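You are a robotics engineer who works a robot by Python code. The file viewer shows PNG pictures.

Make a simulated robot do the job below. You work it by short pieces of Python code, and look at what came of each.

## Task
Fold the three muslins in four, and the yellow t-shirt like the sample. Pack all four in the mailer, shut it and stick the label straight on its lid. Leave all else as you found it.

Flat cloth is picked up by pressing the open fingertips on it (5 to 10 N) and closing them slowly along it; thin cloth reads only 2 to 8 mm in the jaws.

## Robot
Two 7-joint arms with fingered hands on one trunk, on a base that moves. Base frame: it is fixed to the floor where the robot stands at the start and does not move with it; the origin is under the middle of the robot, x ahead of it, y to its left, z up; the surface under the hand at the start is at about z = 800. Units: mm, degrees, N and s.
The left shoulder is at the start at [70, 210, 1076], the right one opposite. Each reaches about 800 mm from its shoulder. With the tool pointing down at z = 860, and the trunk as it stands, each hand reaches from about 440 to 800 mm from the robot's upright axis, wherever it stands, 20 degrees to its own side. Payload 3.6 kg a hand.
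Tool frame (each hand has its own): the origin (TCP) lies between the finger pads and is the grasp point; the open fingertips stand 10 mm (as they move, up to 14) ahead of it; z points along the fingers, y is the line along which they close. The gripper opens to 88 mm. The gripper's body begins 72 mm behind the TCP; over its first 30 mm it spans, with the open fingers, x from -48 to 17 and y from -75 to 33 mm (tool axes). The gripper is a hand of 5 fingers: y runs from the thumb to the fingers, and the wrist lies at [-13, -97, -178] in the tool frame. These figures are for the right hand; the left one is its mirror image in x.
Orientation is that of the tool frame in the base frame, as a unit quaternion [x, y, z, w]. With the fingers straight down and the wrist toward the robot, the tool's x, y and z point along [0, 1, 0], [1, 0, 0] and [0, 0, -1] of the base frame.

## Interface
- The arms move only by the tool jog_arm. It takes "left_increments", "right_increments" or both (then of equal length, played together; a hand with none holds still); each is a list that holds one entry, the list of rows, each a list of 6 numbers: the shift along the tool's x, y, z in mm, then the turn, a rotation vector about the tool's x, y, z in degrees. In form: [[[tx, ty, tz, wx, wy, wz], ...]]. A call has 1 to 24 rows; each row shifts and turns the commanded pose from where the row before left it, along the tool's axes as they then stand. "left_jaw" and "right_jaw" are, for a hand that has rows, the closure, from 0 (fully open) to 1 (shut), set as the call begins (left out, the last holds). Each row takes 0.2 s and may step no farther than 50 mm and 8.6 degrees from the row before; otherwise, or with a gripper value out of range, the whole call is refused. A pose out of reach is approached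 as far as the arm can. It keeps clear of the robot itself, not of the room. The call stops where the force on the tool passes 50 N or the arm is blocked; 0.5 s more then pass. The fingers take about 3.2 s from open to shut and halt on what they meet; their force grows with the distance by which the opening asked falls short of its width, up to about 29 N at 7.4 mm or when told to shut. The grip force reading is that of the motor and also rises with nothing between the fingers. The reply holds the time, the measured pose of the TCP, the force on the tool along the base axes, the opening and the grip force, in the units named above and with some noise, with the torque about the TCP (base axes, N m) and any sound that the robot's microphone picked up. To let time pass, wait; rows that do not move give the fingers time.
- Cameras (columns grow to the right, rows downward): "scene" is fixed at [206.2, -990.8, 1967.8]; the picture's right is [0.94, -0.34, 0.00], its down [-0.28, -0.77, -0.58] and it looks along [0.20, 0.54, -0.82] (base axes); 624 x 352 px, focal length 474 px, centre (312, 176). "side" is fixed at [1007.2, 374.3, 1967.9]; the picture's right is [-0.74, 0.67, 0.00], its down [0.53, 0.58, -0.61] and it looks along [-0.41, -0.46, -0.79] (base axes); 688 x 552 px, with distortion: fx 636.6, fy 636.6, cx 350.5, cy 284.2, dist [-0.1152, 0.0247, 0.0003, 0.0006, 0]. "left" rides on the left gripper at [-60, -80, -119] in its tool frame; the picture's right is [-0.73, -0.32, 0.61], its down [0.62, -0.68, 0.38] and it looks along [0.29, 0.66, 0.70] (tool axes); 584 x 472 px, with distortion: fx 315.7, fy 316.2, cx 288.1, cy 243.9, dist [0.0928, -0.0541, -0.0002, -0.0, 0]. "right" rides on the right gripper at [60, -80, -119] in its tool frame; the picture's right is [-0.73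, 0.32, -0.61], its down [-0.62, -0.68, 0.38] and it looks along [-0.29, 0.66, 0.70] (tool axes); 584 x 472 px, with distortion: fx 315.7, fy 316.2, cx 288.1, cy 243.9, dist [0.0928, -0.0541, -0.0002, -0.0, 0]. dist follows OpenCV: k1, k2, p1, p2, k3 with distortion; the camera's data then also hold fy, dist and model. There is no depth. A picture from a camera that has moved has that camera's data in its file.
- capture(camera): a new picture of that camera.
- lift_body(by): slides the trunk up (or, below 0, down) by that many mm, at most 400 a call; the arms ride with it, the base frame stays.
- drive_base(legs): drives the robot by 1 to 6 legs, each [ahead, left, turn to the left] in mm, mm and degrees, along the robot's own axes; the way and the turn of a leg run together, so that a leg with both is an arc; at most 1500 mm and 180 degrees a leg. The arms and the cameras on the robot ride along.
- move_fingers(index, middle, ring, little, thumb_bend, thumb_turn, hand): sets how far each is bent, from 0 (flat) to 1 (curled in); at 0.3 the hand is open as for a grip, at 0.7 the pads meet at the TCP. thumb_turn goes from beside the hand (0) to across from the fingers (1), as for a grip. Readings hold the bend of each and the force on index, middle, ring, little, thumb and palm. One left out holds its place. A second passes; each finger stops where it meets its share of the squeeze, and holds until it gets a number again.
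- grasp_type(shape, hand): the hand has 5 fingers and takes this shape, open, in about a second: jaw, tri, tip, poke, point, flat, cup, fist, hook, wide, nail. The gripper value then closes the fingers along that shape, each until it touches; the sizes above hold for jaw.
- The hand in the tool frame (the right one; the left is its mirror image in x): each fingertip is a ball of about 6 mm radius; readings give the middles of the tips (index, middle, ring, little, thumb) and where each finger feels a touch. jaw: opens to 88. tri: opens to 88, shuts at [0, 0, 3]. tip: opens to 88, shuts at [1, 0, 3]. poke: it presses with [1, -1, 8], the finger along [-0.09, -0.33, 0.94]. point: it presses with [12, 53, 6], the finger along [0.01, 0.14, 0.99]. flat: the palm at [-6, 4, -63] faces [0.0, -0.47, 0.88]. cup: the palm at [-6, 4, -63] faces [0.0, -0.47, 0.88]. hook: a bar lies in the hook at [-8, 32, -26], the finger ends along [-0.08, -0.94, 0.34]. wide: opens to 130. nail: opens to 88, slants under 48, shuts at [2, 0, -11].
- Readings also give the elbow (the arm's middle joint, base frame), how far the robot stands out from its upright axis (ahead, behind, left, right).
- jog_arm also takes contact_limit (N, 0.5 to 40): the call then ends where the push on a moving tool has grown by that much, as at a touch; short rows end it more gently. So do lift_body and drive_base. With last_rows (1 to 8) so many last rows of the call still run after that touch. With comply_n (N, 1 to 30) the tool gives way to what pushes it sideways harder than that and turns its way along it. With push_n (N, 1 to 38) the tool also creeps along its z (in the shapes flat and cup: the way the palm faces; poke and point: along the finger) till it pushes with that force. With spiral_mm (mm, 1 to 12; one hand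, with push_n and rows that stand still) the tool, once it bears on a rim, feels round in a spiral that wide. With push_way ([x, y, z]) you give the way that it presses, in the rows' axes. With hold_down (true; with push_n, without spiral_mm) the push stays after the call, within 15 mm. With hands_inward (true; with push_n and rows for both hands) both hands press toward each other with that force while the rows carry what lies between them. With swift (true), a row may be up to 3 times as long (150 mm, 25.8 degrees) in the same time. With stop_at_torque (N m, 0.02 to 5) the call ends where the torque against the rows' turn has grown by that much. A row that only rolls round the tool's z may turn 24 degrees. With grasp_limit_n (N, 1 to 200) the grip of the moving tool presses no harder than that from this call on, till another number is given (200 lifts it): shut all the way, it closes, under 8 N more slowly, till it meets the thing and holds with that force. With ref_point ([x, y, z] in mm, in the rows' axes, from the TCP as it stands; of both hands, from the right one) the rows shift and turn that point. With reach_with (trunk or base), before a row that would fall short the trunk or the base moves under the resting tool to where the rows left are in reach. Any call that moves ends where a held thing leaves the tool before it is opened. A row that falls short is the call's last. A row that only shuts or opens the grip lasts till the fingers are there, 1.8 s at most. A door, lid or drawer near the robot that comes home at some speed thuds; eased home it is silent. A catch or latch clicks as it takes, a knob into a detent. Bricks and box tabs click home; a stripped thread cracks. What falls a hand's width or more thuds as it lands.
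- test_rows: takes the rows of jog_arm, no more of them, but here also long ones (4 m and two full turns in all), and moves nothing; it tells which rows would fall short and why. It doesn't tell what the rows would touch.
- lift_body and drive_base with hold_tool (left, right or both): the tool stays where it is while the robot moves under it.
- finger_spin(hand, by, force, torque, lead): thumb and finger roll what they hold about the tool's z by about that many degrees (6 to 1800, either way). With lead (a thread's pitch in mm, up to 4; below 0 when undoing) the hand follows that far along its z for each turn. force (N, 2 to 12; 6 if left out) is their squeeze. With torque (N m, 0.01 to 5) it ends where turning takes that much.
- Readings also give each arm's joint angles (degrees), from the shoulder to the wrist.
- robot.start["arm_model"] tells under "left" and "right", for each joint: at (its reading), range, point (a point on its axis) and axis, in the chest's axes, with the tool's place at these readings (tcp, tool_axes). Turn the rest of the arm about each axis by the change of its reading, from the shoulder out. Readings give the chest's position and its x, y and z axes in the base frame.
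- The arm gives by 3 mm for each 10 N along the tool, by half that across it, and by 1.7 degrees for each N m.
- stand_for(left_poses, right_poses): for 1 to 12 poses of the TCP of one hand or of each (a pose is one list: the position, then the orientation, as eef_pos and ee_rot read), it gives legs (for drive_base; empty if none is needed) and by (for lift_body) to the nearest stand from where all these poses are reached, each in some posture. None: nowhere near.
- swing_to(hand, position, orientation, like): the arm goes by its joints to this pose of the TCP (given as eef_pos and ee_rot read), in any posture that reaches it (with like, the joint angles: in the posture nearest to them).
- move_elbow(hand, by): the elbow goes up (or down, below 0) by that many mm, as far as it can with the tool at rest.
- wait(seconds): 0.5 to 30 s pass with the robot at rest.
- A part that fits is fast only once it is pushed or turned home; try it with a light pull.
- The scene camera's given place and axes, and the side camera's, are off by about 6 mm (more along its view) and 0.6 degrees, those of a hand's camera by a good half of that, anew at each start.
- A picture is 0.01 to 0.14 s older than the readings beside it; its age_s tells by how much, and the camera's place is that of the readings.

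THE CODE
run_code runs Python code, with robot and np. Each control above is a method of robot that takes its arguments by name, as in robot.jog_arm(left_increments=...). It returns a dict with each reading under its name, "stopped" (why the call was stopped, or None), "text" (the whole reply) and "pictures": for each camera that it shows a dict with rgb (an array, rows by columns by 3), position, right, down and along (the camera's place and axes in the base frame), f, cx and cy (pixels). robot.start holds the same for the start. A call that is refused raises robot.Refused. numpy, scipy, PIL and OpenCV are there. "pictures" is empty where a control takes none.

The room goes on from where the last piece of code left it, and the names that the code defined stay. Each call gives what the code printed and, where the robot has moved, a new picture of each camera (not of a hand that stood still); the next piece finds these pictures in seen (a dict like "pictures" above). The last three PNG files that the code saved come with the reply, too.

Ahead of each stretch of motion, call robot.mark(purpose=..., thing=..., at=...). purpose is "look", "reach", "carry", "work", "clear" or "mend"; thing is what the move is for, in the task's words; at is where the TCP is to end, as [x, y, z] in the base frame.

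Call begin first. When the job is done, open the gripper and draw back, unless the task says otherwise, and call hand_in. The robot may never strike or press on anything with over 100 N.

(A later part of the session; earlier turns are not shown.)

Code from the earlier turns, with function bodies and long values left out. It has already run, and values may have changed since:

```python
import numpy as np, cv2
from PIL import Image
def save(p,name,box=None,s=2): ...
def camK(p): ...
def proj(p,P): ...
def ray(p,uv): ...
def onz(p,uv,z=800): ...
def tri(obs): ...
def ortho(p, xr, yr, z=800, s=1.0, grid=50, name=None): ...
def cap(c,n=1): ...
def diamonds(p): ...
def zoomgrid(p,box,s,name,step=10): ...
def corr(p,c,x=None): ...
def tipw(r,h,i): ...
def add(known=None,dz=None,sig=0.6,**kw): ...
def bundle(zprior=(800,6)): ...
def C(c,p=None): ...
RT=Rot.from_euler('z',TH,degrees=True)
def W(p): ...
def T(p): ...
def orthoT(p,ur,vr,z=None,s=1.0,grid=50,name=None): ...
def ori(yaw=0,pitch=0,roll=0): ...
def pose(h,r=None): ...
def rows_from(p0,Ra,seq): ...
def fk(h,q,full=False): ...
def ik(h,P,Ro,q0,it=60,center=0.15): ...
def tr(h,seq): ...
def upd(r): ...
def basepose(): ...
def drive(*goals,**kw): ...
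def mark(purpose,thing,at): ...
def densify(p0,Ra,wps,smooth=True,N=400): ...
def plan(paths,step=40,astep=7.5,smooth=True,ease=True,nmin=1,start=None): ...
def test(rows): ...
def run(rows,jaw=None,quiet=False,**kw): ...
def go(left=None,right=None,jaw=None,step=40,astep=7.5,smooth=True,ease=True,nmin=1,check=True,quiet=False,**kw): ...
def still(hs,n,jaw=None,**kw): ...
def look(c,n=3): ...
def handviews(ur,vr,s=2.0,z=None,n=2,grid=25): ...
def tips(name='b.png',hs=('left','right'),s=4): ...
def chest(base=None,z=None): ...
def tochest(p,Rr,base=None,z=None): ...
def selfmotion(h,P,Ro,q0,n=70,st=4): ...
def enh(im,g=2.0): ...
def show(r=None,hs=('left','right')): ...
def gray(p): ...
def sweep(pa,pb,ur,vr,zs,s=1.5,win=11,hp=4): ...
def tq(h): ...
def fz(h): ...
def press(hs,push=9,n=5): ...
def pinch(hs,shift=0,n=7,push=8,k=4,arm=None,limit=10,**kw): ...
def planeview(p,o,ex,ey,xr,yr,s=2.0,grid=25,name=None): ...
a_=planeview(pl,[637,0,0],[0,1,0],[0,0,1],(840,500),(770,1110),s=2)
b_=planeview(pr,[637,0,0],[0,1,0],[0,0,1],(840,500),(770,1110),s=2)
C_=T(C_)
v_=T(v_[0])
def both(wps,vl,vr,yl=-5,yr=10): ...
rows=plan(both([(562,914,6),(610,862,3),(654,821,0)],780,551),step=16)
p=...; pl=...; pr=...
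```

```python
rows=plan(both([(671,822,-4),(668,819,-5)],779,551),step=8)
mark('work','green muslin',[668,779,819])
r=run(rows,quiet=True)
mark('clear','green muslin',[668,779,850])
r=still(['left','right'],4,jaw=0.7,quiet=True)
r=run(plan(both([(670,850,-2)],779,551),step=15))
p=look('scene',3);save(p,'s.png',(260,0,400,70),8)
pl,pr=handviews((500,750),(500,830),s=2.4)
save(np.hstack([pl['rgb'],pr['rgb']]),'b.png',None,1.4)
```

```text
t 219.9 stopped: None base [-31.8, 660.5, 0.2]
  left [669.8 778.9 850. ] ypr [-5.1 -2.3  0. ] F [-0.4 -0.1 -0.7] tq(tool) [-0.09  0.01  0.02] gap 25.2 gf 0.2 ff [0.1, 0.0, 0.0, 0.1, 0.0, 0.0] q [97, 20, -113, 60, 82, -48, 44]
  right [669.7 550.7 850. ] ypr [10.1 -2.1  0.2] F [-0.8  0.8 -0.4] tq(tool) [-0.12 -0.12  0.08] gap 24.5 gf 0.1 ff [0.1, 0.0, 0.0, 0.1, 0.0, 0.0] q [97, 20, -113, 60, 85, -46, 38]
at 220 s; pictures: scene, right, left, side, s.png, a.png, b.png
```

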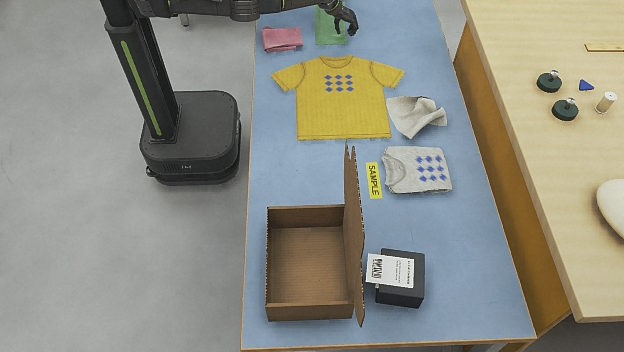

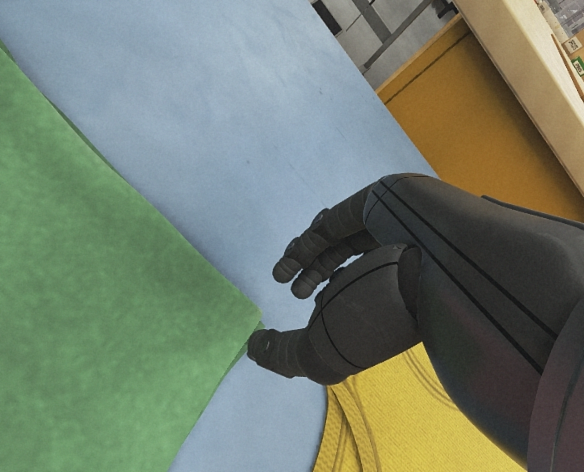

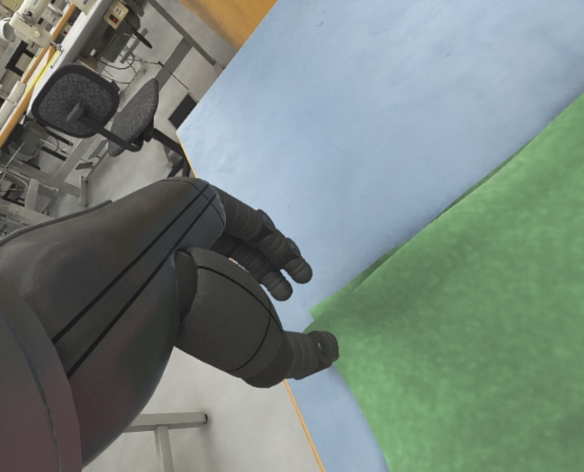

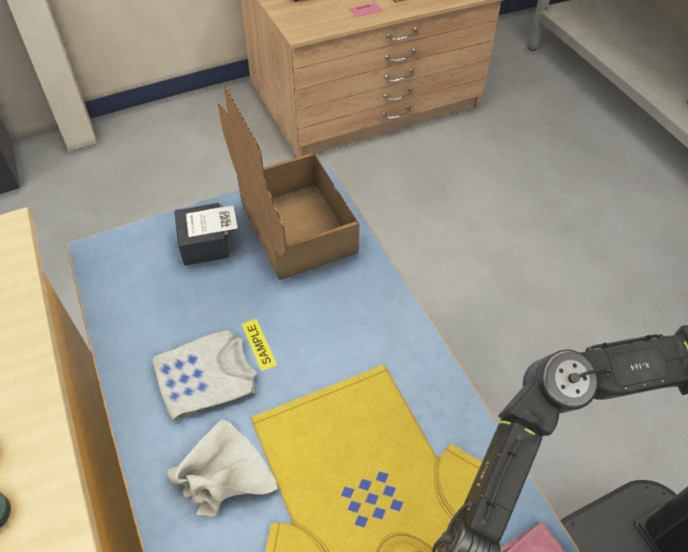

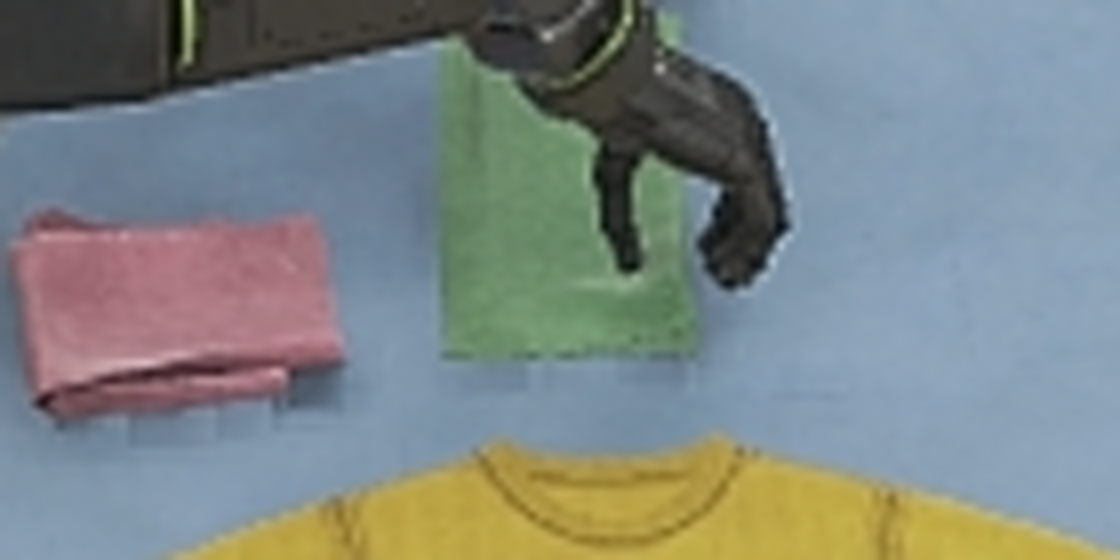

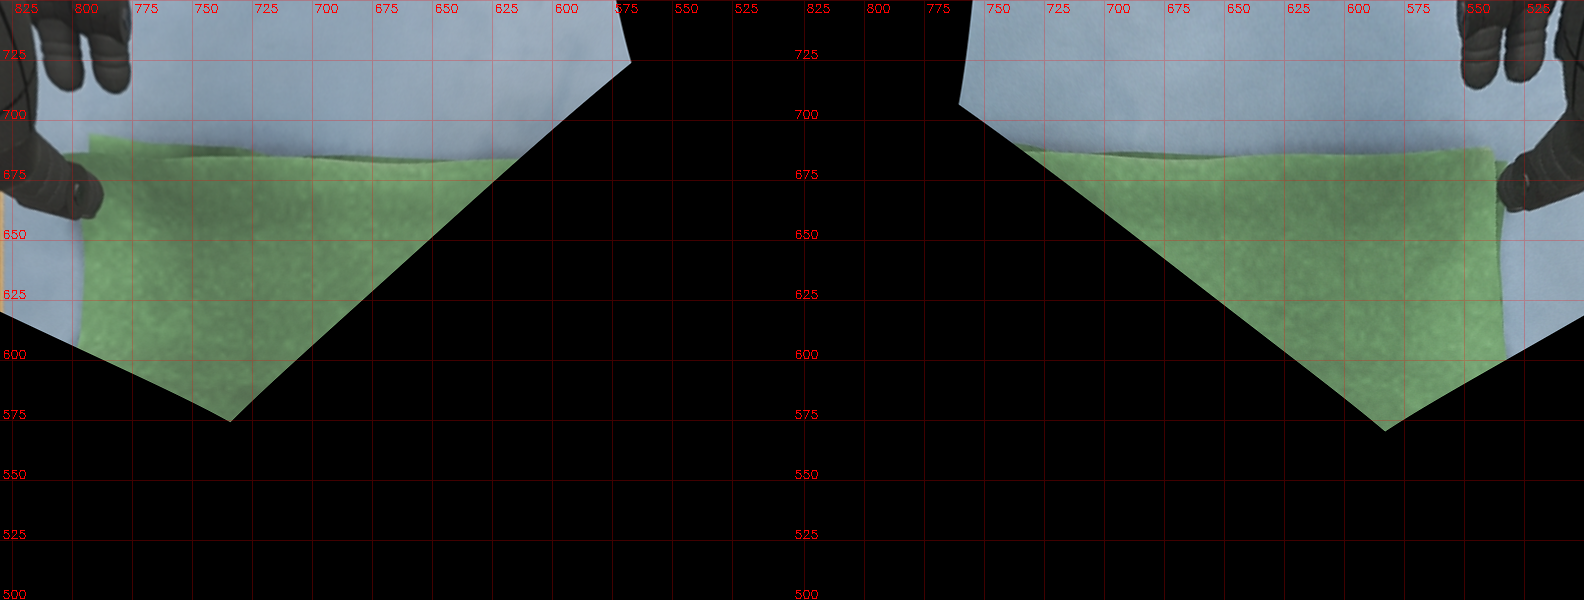

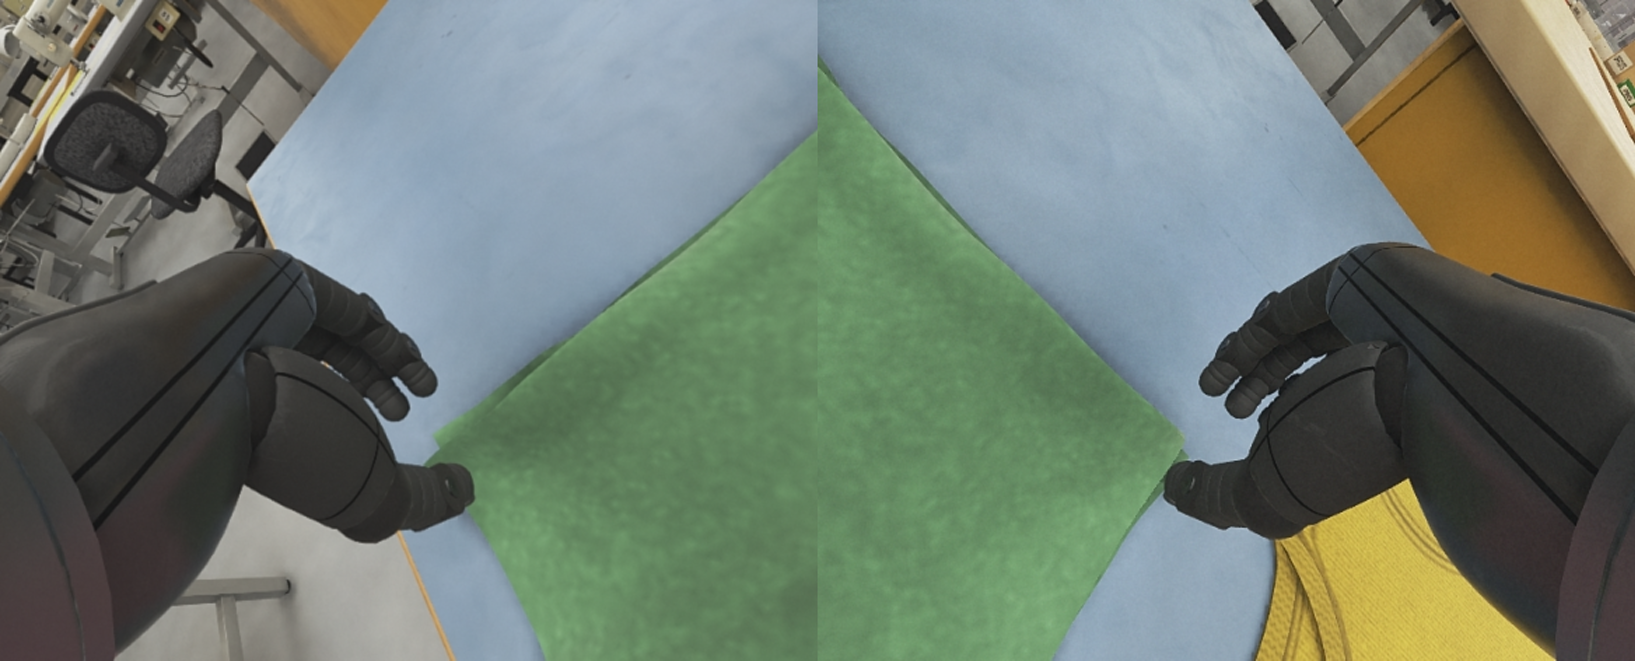

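```python
def seq_test(pathlist,du=0,dv=0):
    """chain of paths; shift by base offset (du,dv) to emulate a drive"""
    st={h:pose(h) for h in ('left','right')}
    allrows={'left':[],'right':[]}
    for paths in pathlist:
        pp={h:[(np.array(p,float)-[du,dv,0],R_) for p,R_ in w] for h,w in paths.items()}
        for h in pp:
            allrows[h]+=rows_from(*st[h],pp[h]); st[h]=pp[h][-1]
    return allrows
def trial(pathlist,du=0,dv=0):
    rows=seq_test(pathlist,du,dv)
    r=robot.test_rows(**{h+'_increments':[rs] for h,rs in rows.items() if rs})
    print(r['text'][:900])
for du in (0,50,80):
    P1={'left':[([675,660,870],ori(-50)),([671,556,840],ori(-90)),([671,556,812],ori(-90))],'right':[([590,540,870],ori(55)),([569,556,840],ori(90)),([569,556,812],ori(90))]}
    P2={'left':[([671,600,880],ori(-90)),([671,666,925],ori(-90,5)),([671,782,822],ori(-90,20))],'right':[([569,600,880],ori(90)),([569,666,925],ori(90,-5)),([569,782,822],ori(90,-20))]}
    print(du);trial([P1,P2],du)
```

```text
0
left hand would fall short: row 2, 3, 4, 5, 6 (row 2: the arm is stretched; short by 101.0 mm and 37.0 degrees; no clear posture reaches the last pose from here; it does with the base 100.0 mm ahead and 0.0 to the left and the trunk moved by -150.0; with reach_with the robot looks for a place from which the rows are in reach)
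right hand would fall short: row 6 (row 6: the arm would meet the other arm; short by 90.0 mm and 9.0 degrees; no clear posture reaches the last pose from here; it does with the base 100.0 mm ahead and 0.0 to the left; it does with the tool turned by [14.0, -25.0, 7.0] degrees about the base axes; with reach_with the robot looks for a place from which the rows are in reach)
left fingertips at the last pose, as now bent (base frame): [[866.0, 526.0, 826.0], [879.0, 521.0, 826.0], [893.0, 518.0, 829.0], [906.0, 516.0, 839.0], [882.0, 559.0, 813.0]]
right fingertips at
50
left hand would fall short: row 2, 3, 4, 5, 6 (row 2: the arm is stretched; short by 38.0 mm and 14.0 degrees; the last pose is in reach with the trunk moved by -100.0 mm; with reach_with the robot looks for a place from which the rows are in reach)
left fingertips at the last pose, as now bent (base frame): [[818.0, 541.0, 826.0], [831.0, 536.0, 826.0], [845.0, 533.0, 829.0], [858.0, 531.0, 839.0], [834.0, 574.0, 812.0]]
right fingertips at the last pose, as now bent (base frame): [[733.0, 606.0, 813.0], [746.0, 602.0, 813.0], [760.0, 599.0, 816.0], [774.0, 600.0, 825.0], [726.0, 570.0, 826.0]]
80
left hand would fall short: row 2, 3 (row 2: the arm is stretched; short by 7.0 mm and 2.0 degrees; another posture of the arm reaches the last pose; with reach_with the robot looks for a place from which the rows are in reach)
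left fingertips at the last pose, as now bent (base frame): [[790.0, 550.0, 826.0], [803.0, 545.0, 826.0], [817.0, 542.0, 829.0], [829.0, 540.0, 839.0], [805.0, 583.0, 812.0]]
right fingertips at the last pose, as now bent (base frame): [[704.0, 615.0, 813.0], [717.0, 611.0, 813.0], [731.0, 608.0, 816.0], [745.0, 609.0, 825.0], [698.0, 579.0, 826.0]]
at 220 s; pictures: scene, side
```

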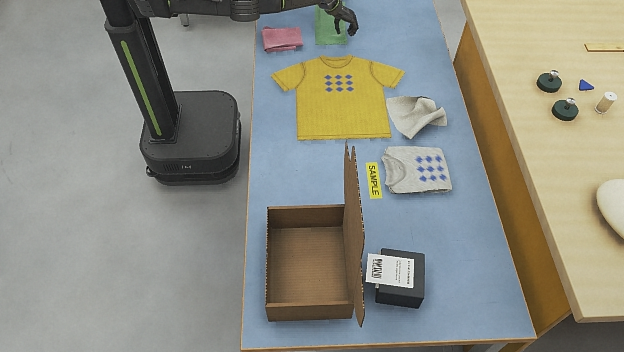

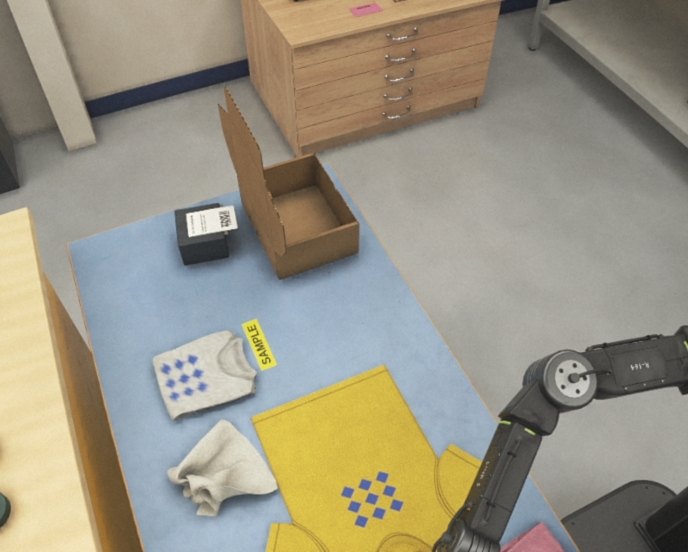

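```python
du=112
trial([P1,P2],du)
mark('reach','green muslin right end',[671,556,835])
r=drive((80,655,0),hold_tool='both')
rows=plan({'left':[([675,665,868],ori(-55)),([671,556,836],ori(-90,0.4))],'right':[([585,540,866],ori(60)),([570,556,836],ori(90,0.4))]})
if test(rows):
    r=run(rows,jaw=0.74)
    pl,pr=handviews((500,750),(480,760),s=2.8)
    save(np.hstack([pl['rgb'],pr['rgb']]),'b.png',None,1.4)
```

```text
every row is in reach
left fingertips at the last pose, as now bent (base frame): [[759.0, 559.0, 826.0], [772.0, 555.0, 826.0], [786.0, 552.0, 829.0], [799.0, 549.0, 839.0], [775.0, 593.0, 812.0]]
right fingertips at the last pose, as now bent (base frame): [[674.0, 625.0, 813.0], [687.0, 621.0, 813.0], [701.0, 617.0, 816.0], [714.0, 618.0, 825.0], [667.0, 589.0, 826.0]]
t 222.9 stopped: None base [77.7, 652.7, 0.0]
  left [669.8 779.7 851. ] ypr [-4.8 -2.1  0. ] F [-0.4  0.5 -0.2] tq(tool) [-0.06 -0.05  0.02] gap 25.2 gf 0.1 ff [0.0, 0.1, 0.1, 0.1, 0.0, 0.1] q [106, 34, -120, 99, 65, -52, 72]
  right [669.7 550.8 850.8] ypr [ 9.8 -2.   0.2] F [-1.7  0.4 -0.2] tq(tool) [-0.21 -0.08  0.03] gap 24.5 gf 0.0 ff [0.0, 0.1, 0.1, 0.1, 0.1, 0.2] q [106, 32, -120, 97, 67, -49, 69]
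t 226.7 stopped: None base [77.6, 652.7, 0.0]
  left [671.9 555.4 835.7] ypr [-89.8   0.5  -0. ] F [-0.4  0.3 -0.3] tq(tool) [-0.07  0.04 -0.02] gap 22.8 gf 0.0 ff [0.0, 0.1, 0.0, 0.1, 0.0, 0.1] q [85, 1, -92, 46, 118, -59, -54]
  right [571.2 556.3 834.9] ypr [90.   0.5  0.1] F [-0.6  0.6  0.1] tq(tool) [ 0.09 -0.07  0.03] gap 22.4 gf 0.0 ff [0.0, 0.1, 0.0, 0.0, 0.0, 0.1] q [95, 44, -108, 98, 121, -48, -51]
at 227 s; pictures: scene, right, left, side, a.png, b.png
```

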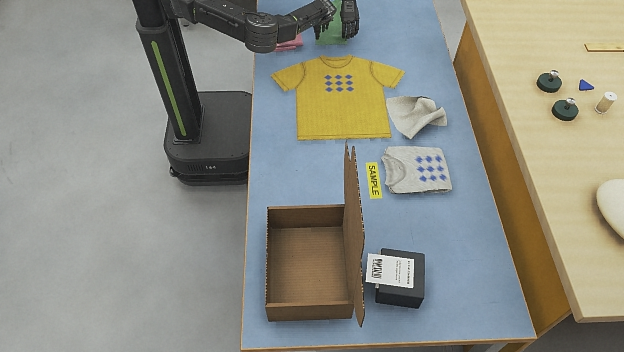

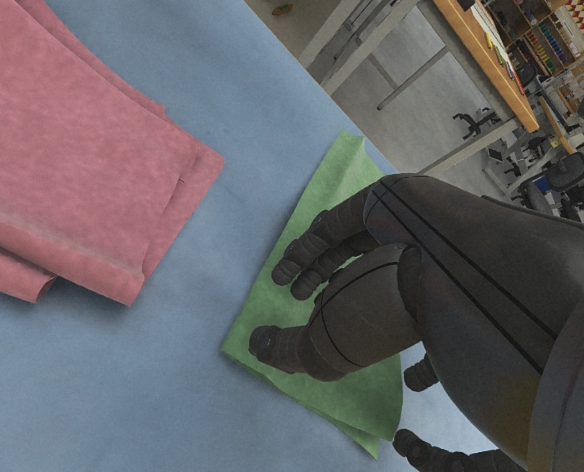

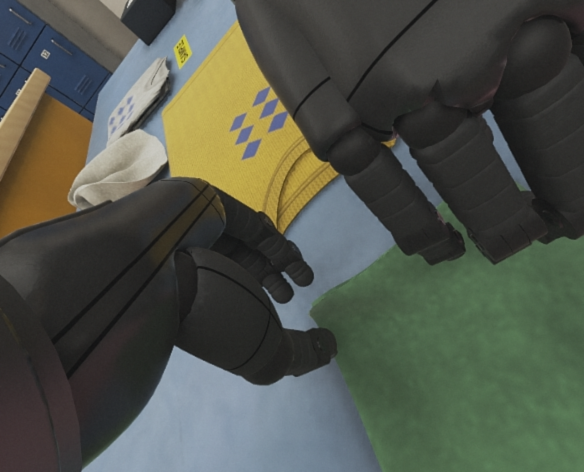

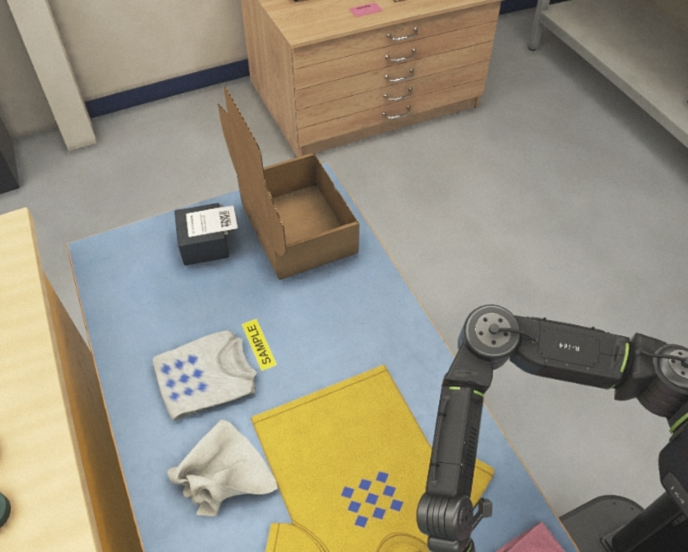

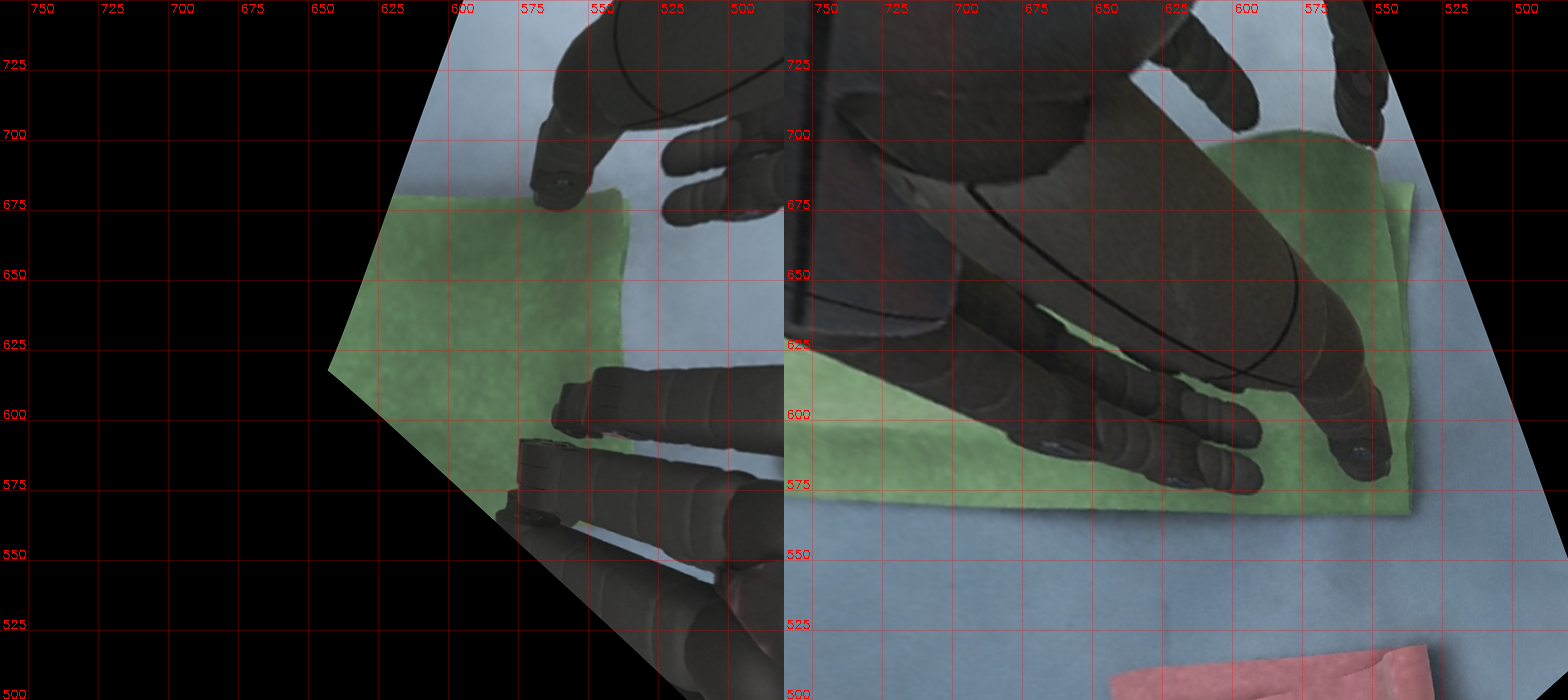

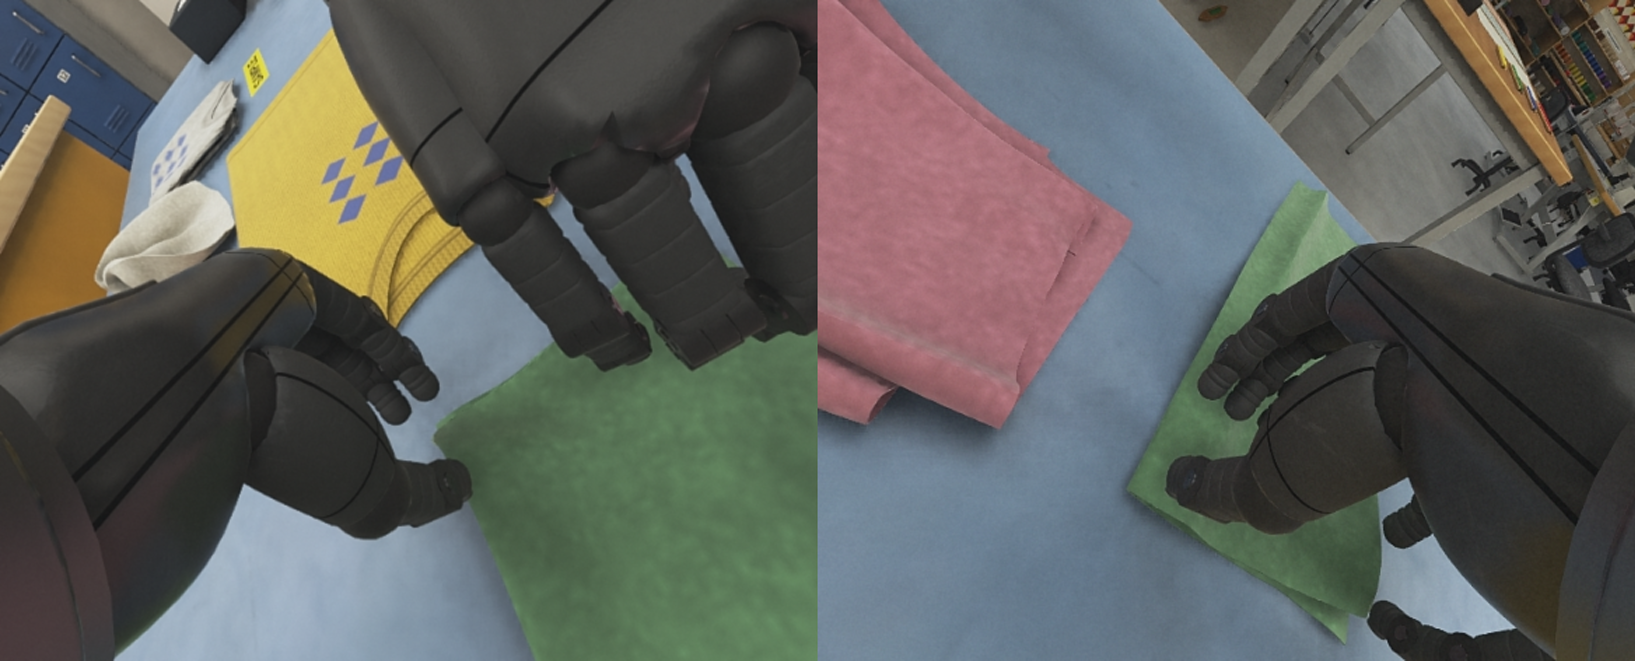

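```python
rows=plan({'left':[([668,559,816],ori(-90,0.4))],'right':[([576,558,816],ori(90,0.4))]},step=10)
if test(rows):
    r=run(rows,quiet=True)
    a=press(['left','right'],push=10)
    tips('t.png')
```

```text
t 230.2 stopped: None base [77.6, 652.7, 0.0]
  left [667.7 559.5 810.8] ypr [-90.3   0.1   0.2] F [0.7 1.  9.7] tq(tool) [0.19 0.01 0.02] gap 24.8 gf 0.1 ff [0.0, 0.0, 0.0, 0.0, 0.0, 0.0] q [82, 1, -92, 46, 116, -58, -56]
  right [575.5 558.  811.2] ypr [90.   0.2 -0.1] F [-1.4 -1.2 10.8] tq(tool) [ 0.29 -0.18  0.07] gap 22.8 gf 0.1 ff [0.1, 0.1, 0.0, 0.0, 0.1, 0.0] q [92, 43, -108, 96, 120, -46, -53]
left push 9.4 arm toward fingers -16.4 half span 18.4
right push 11.0 arm toward fingers -14.2 half span 17.4
at 230 s; pictures: scene, right, left, side, t.png
```

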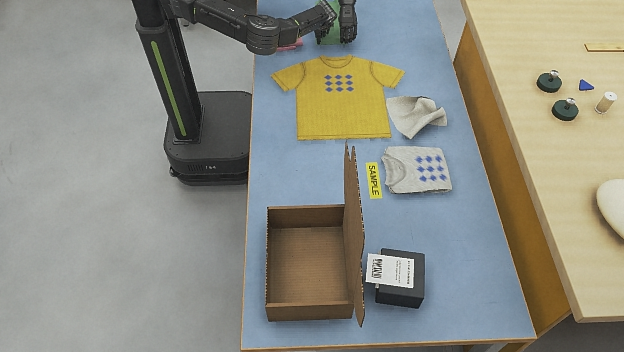

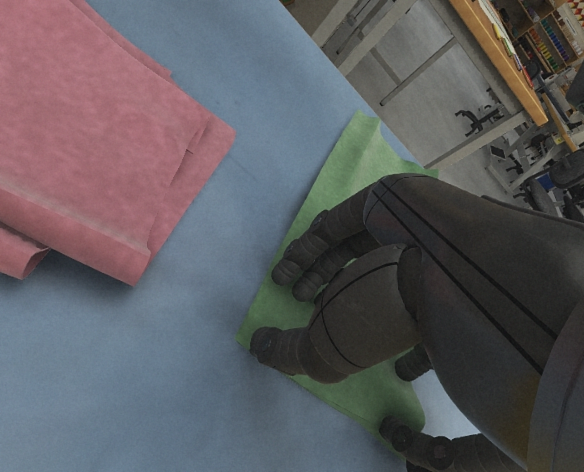

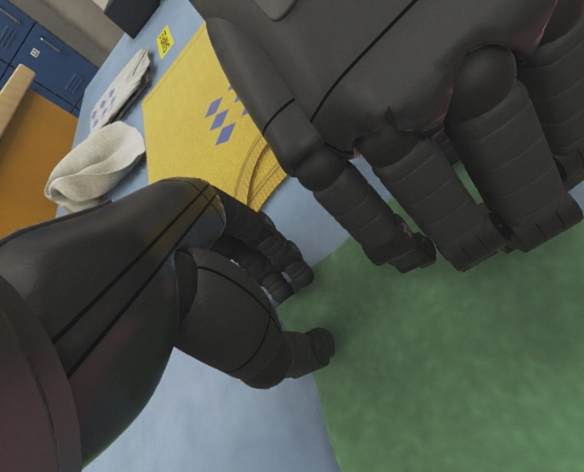

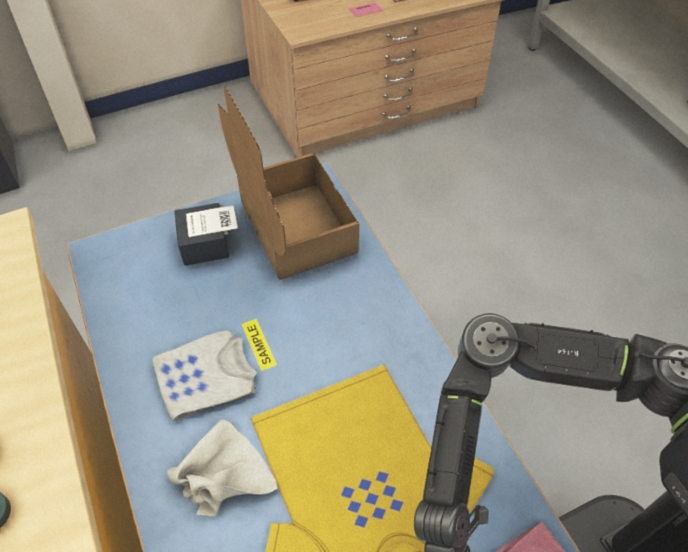

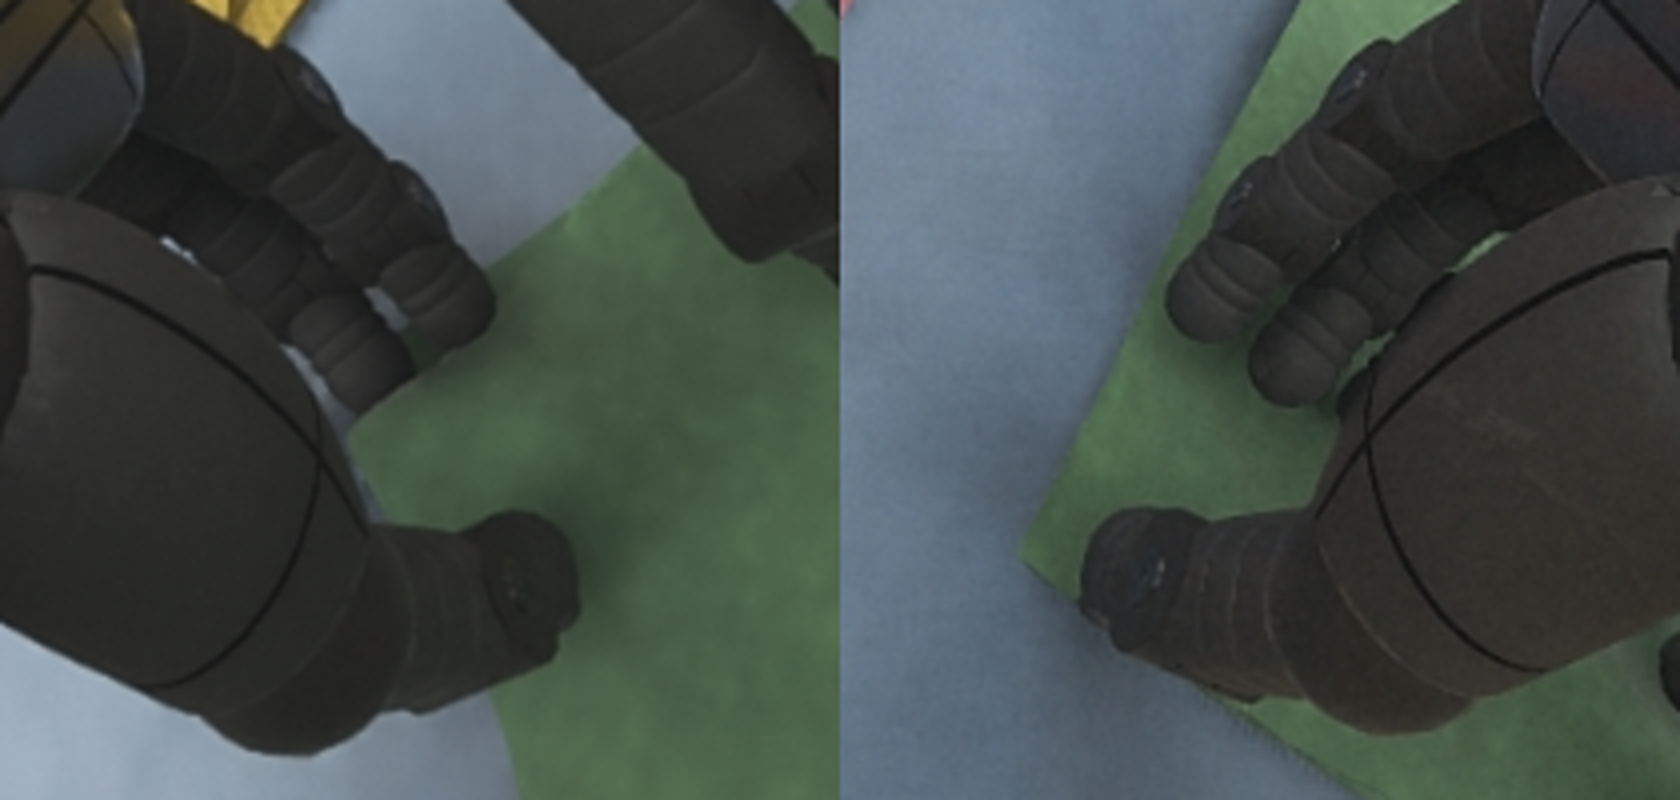

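```python
r=pinch(['left','right'],shift={'left':-7,'right':8},push=9,n=8,arm={'left':-22,'right':-20},limit=12)
tips('t.png')
mark('work','green muslin second fold',[668,590,860])
pl_,Rl=pose('left');pr_,Rr=pose('right')
r=go(left=[([668,568,822],ori(-90,0.5)),([668,592,865],ori(-90,2))],right=[([576,568,822],ori(90,0.5)),([576,592,865],ori(90,-2))],step=14)
pl,pr=look('left',2),look('right',2)
save(np.hstack([pl['rgb'],pr['rgb']]),'b.png',None,1.4)
p=look('scene',3);save(p,'s.png',(260,0,400,70),8)
```

```text
t 232.2 stopped: None base [77.6, 652.8, 0.0]
  left [667.9 566.6 811.9] ypr [-90.3  -0.1   0.3] F [-0.9  0.1  8.2] tq(tool) [ 0.04  0.09 -0.02] gap 0.0 gf 11.8 ff [0.1, 0.0, 0.1, 0.1, 0.0, 0.1] q [82, 3, -92, 48, 116, -58, -55]
  right [576.2 566.4 809.5] ypr [89.9  0.1 -0.2] F [-0.5  1.   5.1] tq(tool) [ 0.05 -0.26  0.09] gap 0.0 gf 11.8 ff [0.0, 0.0, 0.1, 0.0, 0.0, 0.0] q [92, 42, -108, 96, 119, -46, -52]
t 235.0 stopped: None base [77.6, 652.7, 0.0]
  left [668.3 591.5 860.9] ypr [-89.9   1.7  -0.3] F [0.4 0.1 0.3] tq(tool) [-0.   -0.04  0.05] gap 0.0 gf 11.6 ff [0.1, 0.0, 0.0, 0.0, 0.1, 0.1] q [86, 10, -89, 56, 116, -61, -52]
  right [575.8 591.5 862.1] ypr [89.9 -2.1  0.2] F [-1.4  0.4 -1. ] tq(tool) [-0.   -0.16  0.09] gap 0.0 gf 3.4 ff [0.0, 0.0, 0.1, 0.0, 0.0, 0.0] q [99, 38, -107, 97, 119, -50, -43]
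at 235 s; pictures: scene, right, left, side, t.png, b.png, s.png
```

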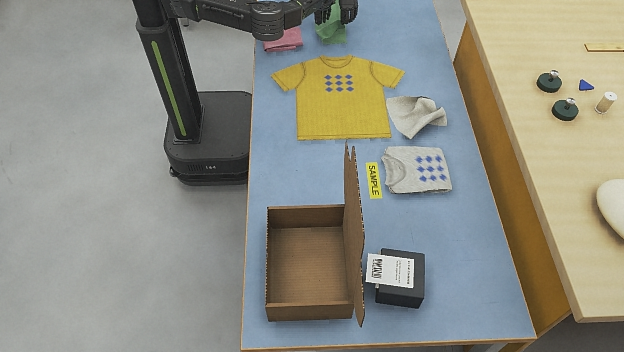

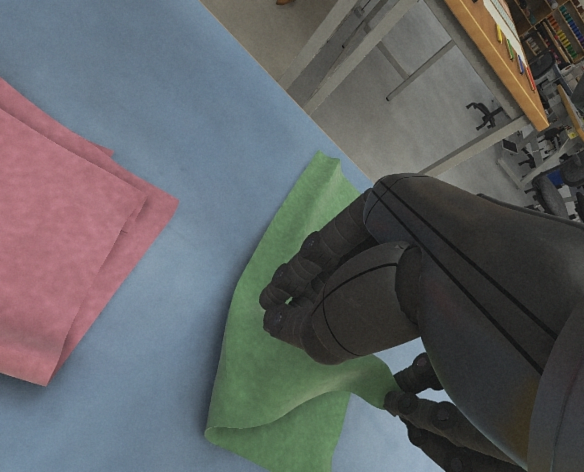

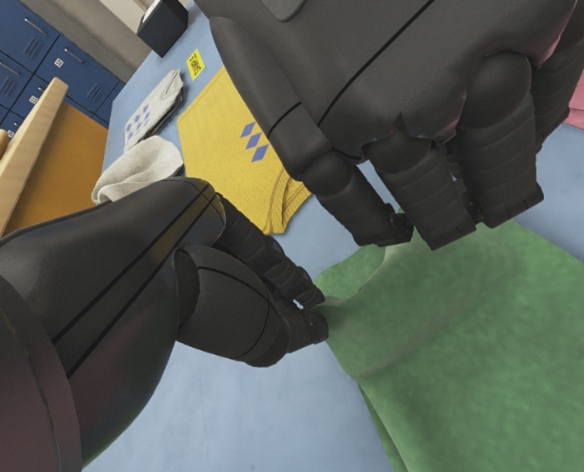

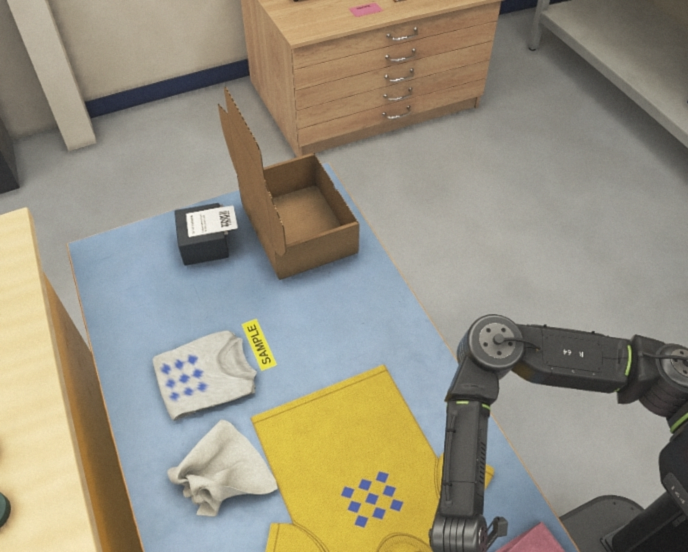

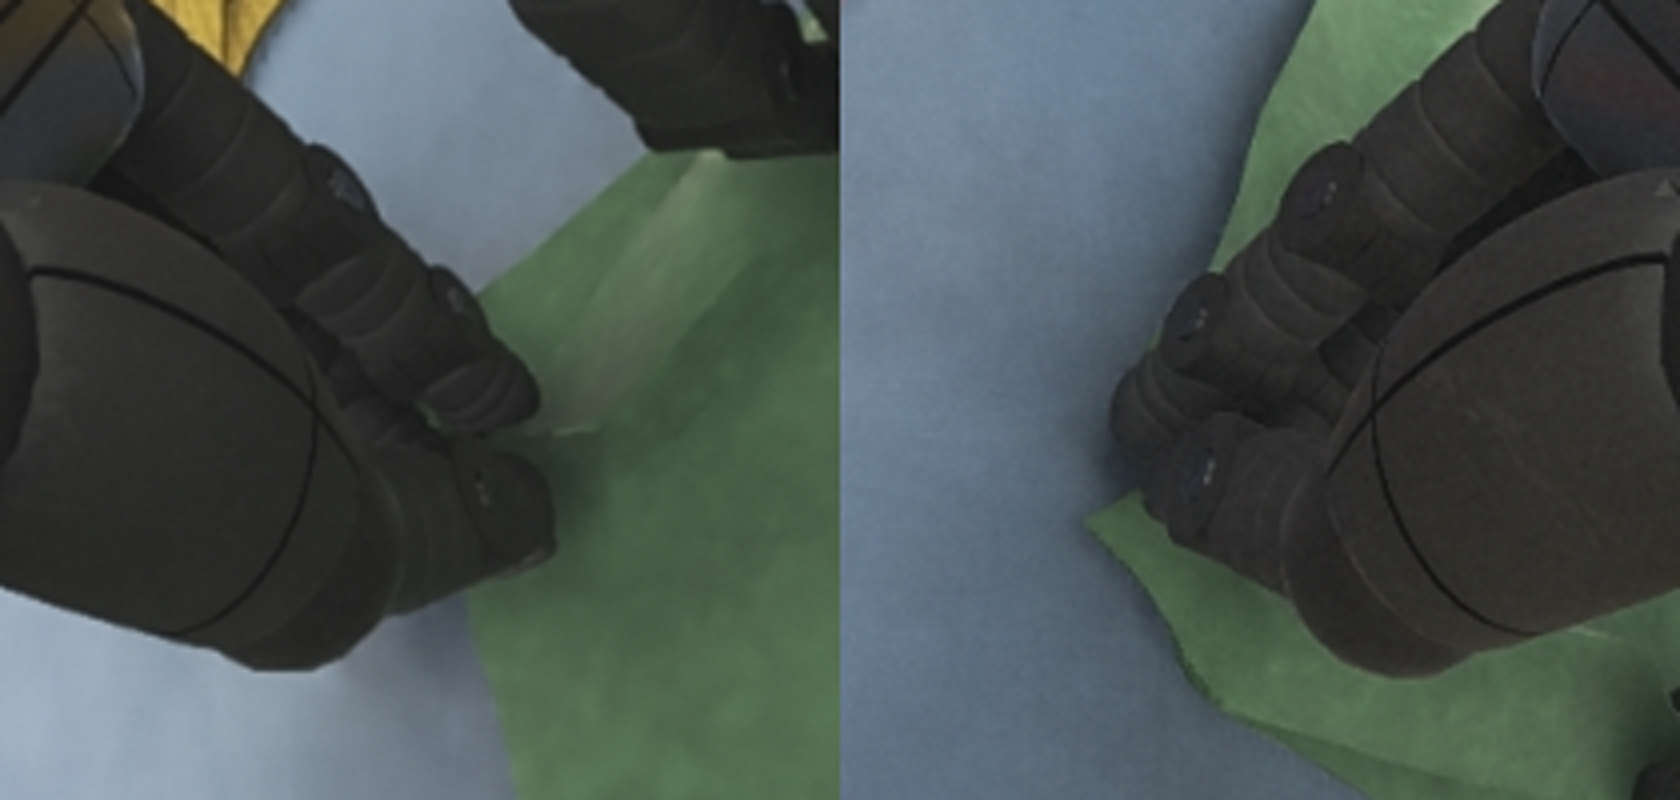

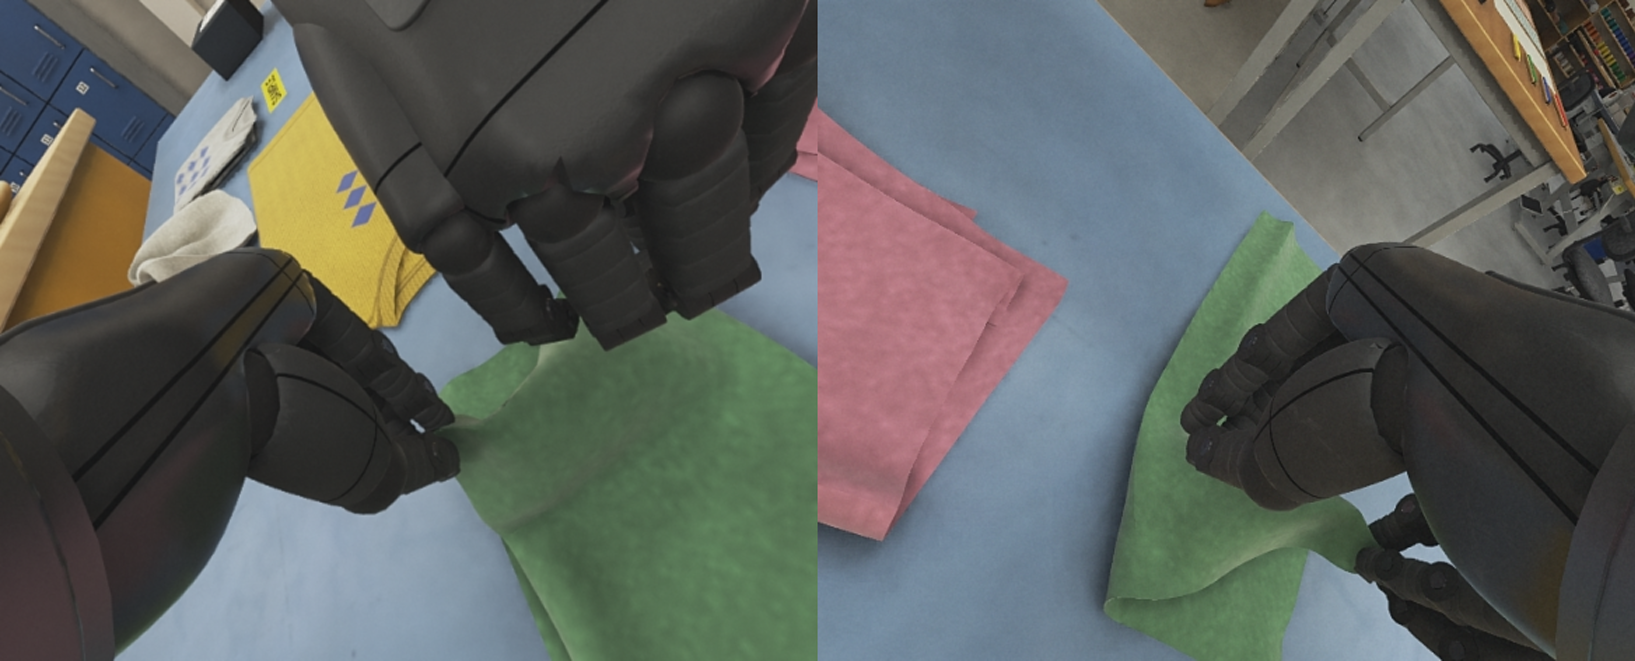

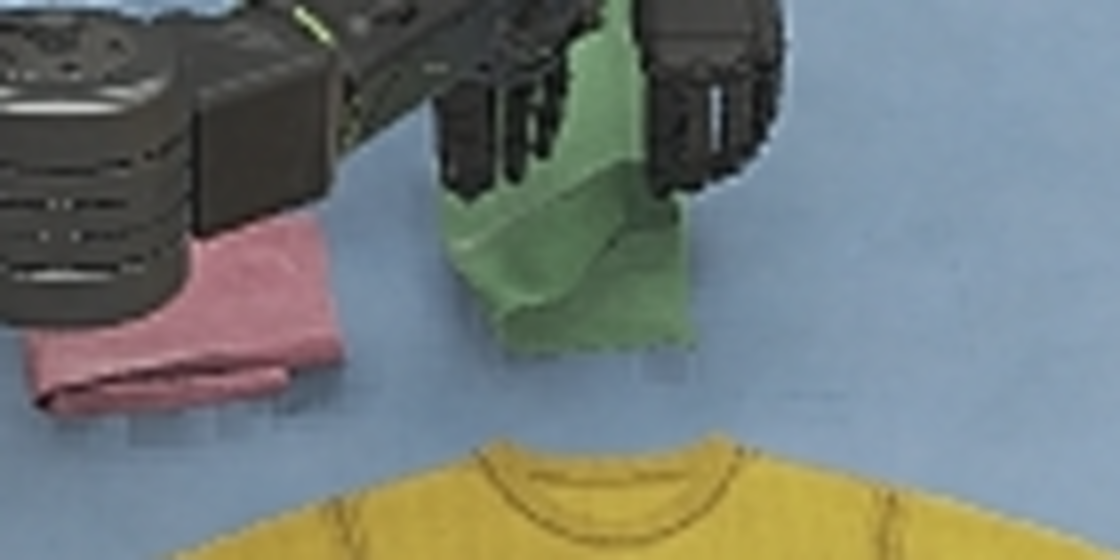

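```python
mark('mend','green muslin',[667,555,820])
r=go(left=[([667,572,842],ori(-90,0)),([666,554,819],ori(-90,-2))],right=[([577,578,850],ori(90,0)),([578,564,842],ori(90,0.6))],step=14,jaw={'right':0.6},quiet=True)
r=still(['left'],4,jaw=0.6,quiet=True)
r=go(left=[([666,562,840],ori(-90,0.6))],step=14)
pl,pr=handviews((500,750),(480,760),s=2.8)
save(np.hstack([pl['rgb'],pr['rgb']]),'b.png',None,1.4)
p=look('scene',3);save(p,'s.png',(260,0,400,70),8)
```

```text
t 239.5 stopped: None base [77.6, 652.7, 0.0]
  left [665.6 562.4 839.9] ypr [-90.    0.3   0.2] F [-0.9 -0.2 -0.5] tq(tool) [-0.01  0.11 -0.02] gap 34.3 gf 0.1 ff [0.0, 0.1, 0.1, 0.0, 0.1, 0.1] q [85, 4, -92, 52, 116, -58, -52]
at 239 s; pictures: scene, right, left, side, a.png, b.png, s.png
```

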